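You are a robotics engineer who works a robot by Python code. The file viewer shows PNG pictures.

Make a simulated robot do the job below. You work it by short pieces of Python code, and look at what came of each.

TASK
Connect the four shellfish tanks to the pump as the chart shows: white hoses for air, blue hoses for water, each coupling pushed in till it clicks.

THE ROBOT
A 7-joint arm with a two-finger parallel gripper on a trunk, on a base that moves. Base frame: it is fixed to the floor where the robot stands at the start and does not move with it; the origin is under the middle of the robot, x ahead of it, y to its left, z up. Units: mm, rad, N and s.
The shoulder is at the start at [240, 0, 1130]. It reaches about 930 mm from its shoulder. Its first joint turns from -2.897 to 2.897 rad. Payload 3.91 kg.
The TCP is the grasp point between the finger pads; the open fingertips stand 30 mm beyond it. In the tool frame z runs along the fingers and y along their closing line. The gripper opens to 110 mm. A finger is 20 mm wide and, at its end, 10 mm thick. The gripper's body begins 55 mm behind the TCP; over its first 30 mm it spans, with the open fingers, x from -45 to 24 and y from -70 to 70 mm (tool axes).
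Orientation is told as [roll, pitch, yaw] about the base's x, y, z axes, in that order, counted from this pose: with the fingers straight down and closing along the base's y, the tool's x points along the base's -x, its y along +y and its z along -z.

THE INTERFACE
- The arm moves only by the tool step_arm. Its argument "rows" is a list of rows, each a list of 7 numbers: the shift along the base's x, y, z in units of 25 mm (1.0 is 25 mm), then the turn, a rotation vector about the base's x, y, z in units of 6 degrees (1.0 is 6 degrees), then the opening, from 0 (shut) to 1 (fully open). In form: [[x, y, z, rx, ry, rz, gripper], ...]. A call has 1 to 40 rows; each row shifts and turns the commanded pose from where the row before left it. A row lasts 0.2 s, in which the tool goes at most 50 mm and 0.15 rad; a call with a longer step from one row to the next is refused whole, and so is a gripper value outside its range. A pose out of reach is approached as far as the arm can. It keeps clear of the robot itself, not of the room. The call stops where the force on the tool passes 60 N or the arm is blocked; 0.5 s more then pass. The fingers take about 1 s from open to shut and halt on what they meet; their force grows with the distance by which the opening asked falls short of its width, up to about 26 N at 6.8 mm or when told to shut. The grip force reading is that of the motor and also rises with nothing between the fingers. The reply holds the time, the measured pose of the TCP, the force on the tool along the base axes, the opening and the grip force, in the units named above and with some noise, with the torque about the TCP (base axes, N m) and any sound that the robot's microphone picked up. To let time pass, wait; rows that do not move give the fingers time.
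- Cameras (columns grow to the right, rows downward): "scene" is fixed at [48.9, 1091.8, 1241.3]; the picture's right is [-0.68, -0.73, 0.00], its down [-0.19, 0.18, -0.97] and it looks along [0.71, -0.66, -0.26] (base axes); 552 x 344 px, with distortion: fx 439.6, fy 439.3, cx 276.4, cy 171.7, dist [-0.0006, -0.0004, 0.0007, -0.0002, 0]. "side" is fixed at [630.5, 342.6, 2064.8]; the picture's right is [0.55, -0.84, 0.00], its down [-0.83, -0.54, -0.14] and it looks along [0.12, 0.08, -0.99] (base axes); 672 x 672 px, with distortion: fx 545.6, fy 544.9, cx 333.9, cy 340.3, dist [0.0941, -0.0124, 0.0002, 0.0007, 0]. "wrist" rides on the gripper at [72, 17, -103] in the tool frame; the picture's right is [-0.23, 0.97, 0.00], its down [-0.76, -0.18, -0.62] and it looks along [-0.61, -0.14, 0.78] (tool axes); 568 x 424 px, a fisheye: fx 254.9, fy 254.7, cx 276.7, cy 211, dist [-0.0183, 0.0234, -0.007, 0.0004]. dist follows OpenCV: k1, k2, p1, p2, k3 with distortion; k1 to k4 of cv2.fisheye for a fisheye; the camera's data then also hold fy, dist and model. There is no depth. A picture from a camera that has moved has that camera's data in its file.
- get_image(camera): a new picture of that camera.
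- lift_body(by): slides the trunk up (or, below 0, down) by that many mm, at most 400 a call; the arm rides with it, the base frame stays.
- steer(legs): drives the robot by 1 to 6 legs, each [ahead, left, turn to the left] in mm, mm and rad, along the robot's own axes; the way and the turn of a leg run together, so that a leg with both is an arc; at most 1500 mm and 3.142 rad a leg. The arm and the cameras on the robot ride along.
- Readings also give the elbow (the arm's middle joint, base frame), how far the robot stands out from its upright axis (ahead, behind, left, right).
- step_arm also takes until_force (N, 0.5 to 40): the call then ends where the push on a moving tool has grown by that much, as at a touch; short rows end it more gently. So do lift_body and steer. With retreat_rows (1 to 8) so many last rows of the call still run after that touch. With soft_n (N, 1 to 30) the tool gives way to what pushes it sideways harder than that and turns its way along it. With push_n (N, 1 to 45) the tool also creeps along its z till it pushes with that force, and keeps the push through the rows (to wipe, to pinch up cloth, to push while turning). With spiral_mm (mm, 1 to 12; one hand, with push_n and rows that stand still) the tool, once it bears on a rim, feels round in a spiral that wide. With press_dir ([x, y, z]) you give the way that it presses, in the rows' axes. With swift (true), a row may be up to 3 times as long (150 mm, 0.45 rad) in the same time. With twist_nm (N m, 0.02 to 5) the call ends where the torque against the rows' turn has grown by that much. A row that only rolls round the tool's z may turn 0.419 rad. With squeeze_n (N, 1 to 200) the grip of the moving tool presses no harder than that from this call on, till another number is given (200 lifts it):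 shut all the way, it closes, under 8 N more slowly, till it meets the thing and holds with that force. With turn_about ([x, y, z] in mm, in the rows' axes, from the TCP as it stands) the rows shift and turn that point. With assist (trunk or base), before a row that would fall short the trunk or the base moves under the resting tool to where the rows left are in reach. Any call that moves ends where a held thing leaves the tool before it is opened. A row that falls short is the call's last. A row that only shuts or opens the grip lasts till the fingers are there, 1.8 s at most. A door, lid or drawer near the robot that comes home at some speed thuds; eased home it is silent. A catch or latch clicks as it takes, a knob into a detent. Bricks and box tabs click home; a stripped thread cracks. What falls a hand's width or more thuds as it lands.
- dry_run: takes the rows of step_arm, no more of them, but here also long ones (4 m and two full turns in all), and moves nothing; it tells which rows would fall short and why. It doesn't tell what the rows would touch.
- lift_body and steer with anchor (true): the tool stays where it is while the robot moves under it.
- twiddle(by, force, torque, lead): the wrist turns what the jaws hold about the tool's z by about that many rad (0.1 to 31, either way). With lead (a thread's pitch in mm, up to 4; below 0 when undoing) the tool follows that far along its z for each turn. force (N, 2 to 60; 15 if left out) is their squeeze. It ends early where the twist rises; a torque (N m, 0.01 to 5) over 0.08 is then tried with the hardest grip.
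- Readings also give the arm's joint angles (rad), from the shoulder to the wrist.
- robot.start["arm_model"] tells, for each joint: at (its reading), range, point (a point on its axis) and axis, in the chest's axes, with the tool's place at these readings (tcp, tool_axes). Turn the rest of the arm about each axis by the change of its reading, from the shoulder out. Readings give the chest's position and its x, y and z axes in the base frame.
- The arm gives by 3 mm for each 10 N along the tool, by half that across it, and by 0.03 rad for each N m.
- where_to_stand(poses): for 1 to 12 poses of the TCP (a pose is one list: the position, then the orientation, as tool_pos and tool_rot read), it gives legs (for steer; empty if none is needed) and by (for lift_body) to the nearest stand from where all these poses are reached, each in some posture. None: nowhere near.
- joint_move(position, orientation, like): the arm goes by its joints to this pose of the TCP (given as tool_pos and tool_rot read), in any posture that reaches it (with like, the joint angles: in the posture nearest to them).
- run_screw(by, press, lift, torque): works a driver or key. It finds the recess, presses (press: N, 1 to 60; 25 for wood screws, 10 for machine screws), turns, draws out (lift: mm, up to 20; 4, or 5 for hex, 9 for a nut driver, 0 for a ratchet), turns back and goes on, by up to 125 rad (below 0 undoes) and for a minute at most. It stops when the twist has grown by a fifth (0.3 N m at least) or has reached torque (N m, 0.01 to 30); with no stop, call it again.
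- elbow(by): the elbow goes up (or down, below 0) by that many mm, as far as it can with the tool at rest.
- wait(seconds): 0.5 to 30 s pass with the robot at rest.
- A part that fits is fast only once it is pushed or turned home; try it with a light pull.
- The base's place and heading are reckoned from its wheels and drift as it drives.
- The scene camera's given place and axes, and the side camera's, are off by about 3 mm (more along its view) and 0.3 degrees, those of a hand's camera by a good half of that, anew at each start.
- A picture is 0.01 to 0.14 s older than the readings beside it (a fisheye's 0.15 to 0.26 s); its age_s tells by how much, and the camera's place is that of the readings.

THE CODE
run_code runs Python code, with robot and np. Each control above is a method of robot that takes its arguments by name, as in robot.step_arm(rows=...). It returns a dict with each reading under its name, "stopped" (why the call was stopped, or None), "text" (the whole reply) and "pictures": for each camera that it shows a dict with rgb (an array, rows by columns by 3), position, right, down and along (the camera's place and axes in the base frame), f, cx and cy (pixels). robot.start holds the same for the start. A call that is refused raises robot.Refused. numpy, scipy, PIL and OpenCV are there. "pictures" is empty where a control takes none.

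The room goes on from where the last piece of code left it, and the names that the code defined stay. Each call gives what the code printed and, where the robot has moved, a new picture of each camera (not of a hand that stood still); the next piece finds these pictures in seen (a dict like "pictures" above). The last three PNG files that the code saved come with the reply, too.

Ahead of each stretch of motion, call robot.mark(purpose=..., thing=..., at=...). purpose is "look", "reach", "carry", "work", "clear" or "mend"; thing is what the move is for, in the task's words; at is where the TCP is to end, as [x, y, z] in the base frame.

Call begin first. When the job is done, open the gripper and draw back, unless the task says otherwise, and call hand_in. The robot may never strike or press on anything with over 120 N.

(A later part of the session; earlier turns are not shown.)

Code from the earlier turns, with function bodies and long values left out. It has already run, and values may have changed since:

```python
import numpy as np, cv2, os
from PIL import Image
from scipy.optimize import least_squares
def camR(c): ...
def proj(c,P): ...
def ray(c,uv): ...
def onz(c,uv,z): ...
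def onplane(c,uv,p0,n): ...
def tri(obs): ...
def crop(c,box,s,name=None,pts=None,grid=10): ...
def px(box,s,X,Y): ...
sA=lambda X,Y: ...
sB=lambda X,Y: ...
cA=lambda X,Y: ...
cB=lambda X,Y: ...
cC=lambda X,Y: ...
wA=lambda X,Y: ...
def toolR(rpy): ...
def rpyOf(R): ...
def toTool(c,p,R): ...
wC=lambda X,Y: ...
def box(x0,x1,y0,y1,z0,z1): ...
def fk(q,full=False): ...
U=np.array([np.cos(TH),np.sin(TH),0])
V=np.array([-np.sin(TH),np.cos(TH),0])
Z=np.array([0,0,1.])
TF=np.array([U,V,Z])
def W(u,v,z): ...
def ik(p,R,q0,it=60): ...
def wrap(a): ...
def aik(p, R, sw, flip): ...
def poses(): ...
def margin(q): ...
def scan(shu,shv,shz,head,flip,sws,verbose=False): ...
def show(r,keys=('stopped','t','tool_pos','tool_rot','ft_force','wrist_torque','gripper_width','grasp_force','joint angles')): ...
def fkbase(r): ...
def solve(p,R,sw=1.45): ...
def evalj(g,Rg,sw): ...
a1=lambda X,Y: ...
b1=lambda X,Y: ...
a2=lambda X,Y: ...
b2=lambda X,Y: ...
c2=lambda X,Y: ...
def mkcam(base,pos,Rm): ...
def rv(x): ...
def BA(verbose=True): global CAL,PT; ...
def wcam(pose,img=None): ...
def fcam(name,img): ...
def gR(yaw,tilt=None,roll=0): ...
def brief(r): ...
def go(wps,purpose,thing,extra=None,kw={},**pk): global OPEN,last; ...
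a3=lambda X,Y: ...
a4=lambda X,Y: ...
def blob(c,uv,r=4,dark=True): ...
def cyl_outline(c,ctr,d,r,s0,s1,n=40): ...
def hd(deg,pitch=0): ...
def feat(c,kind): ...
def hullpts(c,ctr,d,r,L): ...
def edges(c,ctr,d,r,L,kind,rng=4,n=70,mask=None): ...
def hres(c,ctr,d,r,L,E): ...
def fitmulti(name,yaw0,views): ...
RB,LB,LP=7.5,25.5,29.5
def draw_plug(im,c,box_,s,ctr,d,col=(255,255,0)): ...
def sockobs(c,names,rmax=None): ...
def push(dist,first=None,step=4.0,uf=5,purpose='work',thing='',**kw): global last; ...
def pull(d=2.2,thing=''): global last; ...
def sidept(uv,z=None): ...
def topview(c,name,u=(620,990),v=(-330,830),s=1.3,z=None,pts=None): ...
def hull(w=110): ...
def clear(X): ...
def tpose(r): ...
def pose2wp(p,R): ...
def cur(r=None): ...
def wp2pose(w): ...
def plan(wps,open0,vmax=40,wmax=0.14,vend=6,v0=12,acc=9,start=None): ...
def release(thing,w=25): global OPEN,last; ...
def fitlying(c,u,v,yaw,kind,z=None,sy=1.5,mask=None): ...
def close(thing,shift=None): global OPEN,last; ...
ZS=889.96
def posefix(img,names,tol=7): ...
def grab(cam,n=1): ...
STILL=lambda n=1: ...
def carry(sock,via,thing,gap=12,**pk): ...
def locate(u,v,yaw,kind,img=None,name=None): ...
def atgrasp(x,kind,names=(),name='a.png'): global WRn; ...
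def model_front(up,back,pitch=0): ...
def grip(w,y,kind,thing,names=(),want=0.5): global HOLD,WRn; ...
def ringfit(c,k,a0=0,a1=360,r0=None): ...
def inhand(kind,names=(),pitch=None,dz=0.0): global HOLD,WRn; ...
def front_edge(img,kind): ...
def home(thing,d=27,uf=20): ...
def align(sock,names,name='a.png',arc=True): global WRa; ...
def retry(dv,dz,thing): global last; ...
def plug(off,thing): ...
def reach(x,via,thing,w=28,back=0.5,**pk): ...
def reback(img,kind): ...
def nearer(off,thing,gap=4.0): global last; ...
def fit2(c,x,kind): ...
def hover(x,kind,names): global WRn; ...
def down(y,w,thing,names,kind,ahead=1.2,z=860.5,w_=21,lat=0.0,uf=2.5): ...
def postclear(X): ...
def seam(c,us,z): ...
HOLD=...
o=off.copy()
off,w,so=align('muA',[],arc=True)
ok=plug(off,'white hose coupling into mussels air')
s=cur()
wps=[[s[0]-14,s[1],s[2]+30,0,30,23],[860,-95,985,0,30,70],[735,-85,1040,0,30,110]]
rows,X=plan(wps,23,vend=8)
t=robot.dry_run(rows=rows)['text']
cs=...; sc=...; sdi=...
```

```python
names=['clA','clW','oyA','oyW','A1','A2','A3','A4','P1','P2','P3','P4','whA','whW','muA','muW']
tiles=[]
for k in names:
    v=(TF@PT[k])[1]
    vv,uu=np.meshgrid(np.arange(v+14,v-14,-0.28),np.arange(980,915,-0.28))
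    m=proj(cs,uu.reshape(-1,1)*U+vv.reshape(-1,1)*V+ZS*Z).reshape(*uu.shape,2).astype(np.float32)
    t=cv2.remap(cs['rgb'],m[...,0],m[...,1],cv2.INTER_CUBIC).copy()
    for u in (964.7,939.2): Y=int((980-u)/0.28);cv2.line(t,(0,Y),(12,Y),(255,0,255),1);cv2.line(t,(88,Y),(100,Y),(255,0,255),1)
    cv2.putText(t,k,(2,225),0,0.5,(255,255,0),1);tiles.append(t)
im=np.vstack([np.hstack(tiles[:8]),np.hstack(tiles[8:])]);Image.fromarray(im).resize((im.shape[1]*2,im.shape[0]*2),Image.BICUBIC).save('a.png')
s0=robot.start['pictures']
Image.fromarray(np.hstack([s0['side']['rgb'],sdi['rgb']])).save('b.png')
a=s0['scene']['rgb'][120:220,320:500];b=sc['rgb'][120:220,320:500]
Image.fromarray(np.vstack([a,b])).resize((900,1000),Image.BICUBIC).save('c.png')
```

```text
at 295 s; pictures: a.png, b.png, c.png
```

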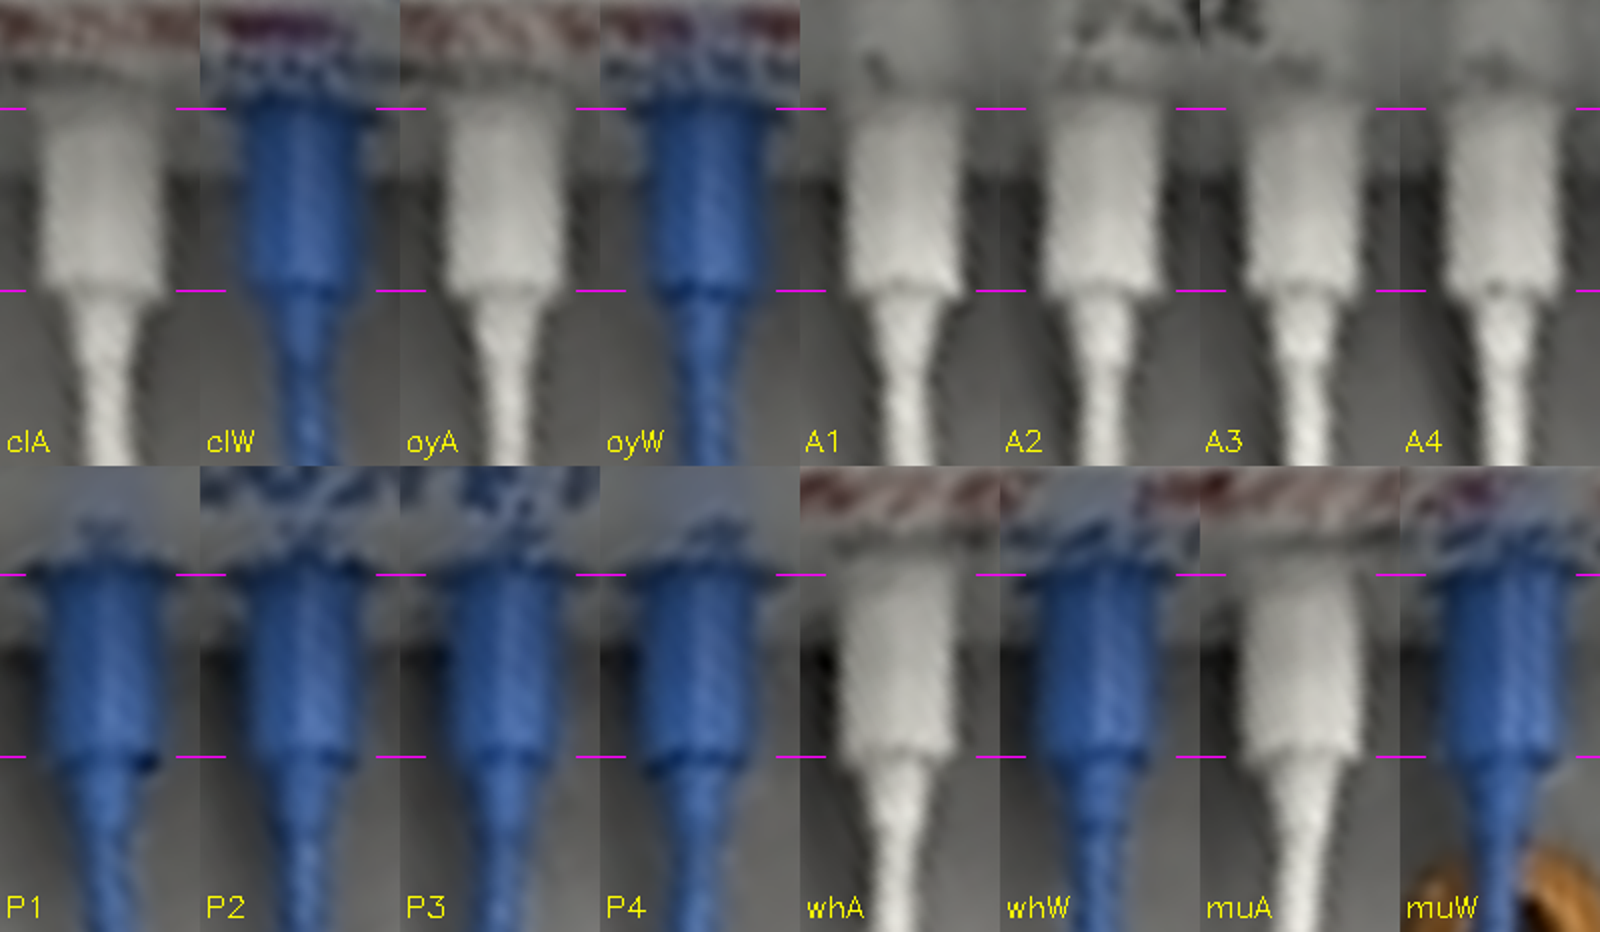

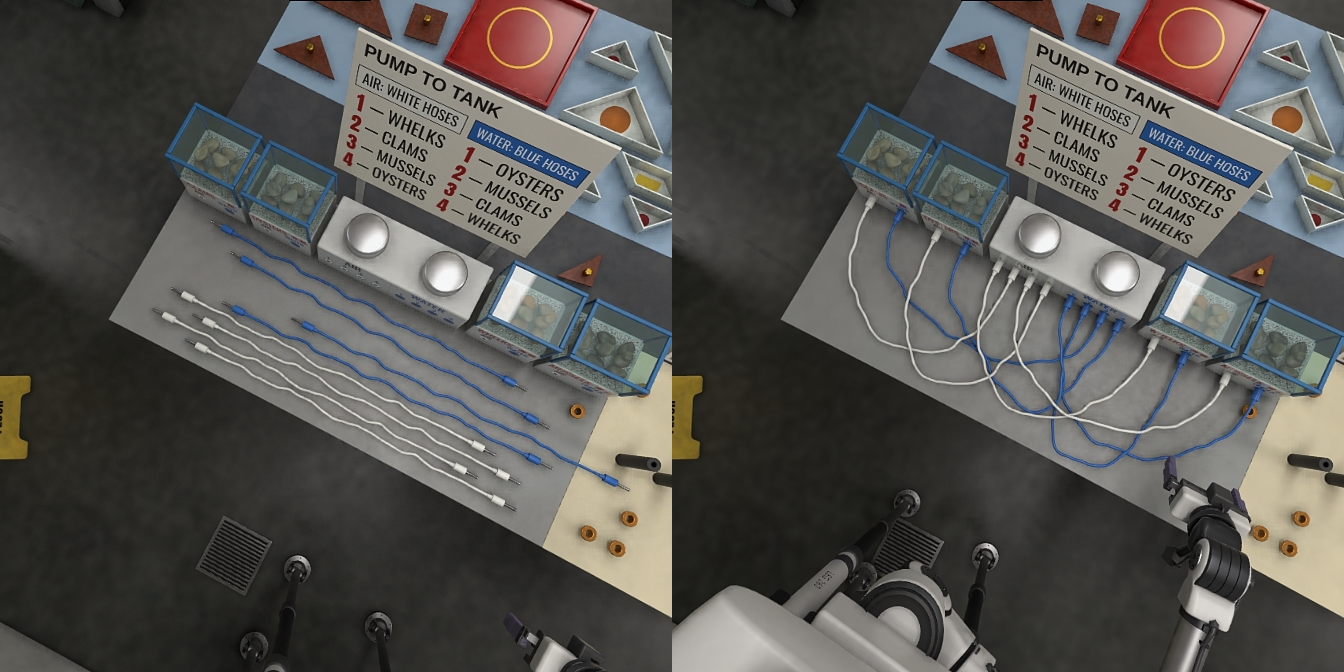

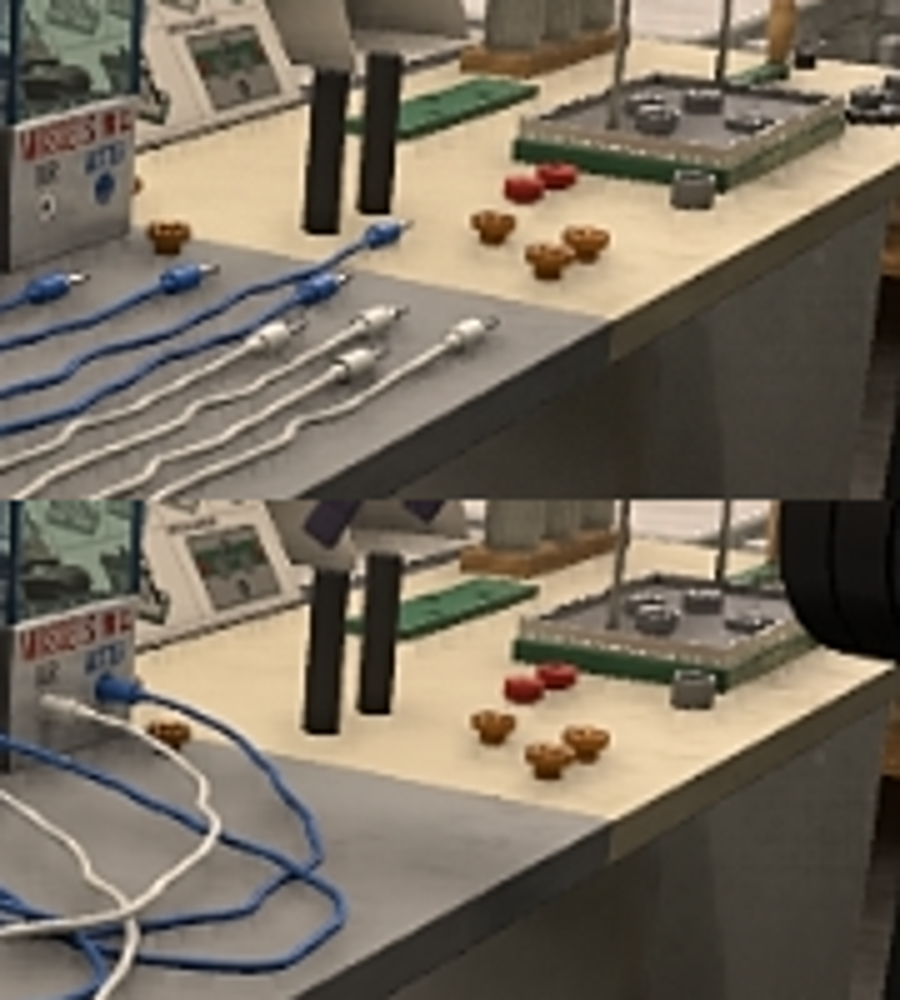

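Request:
hand_in()

```text
Handed in.
```

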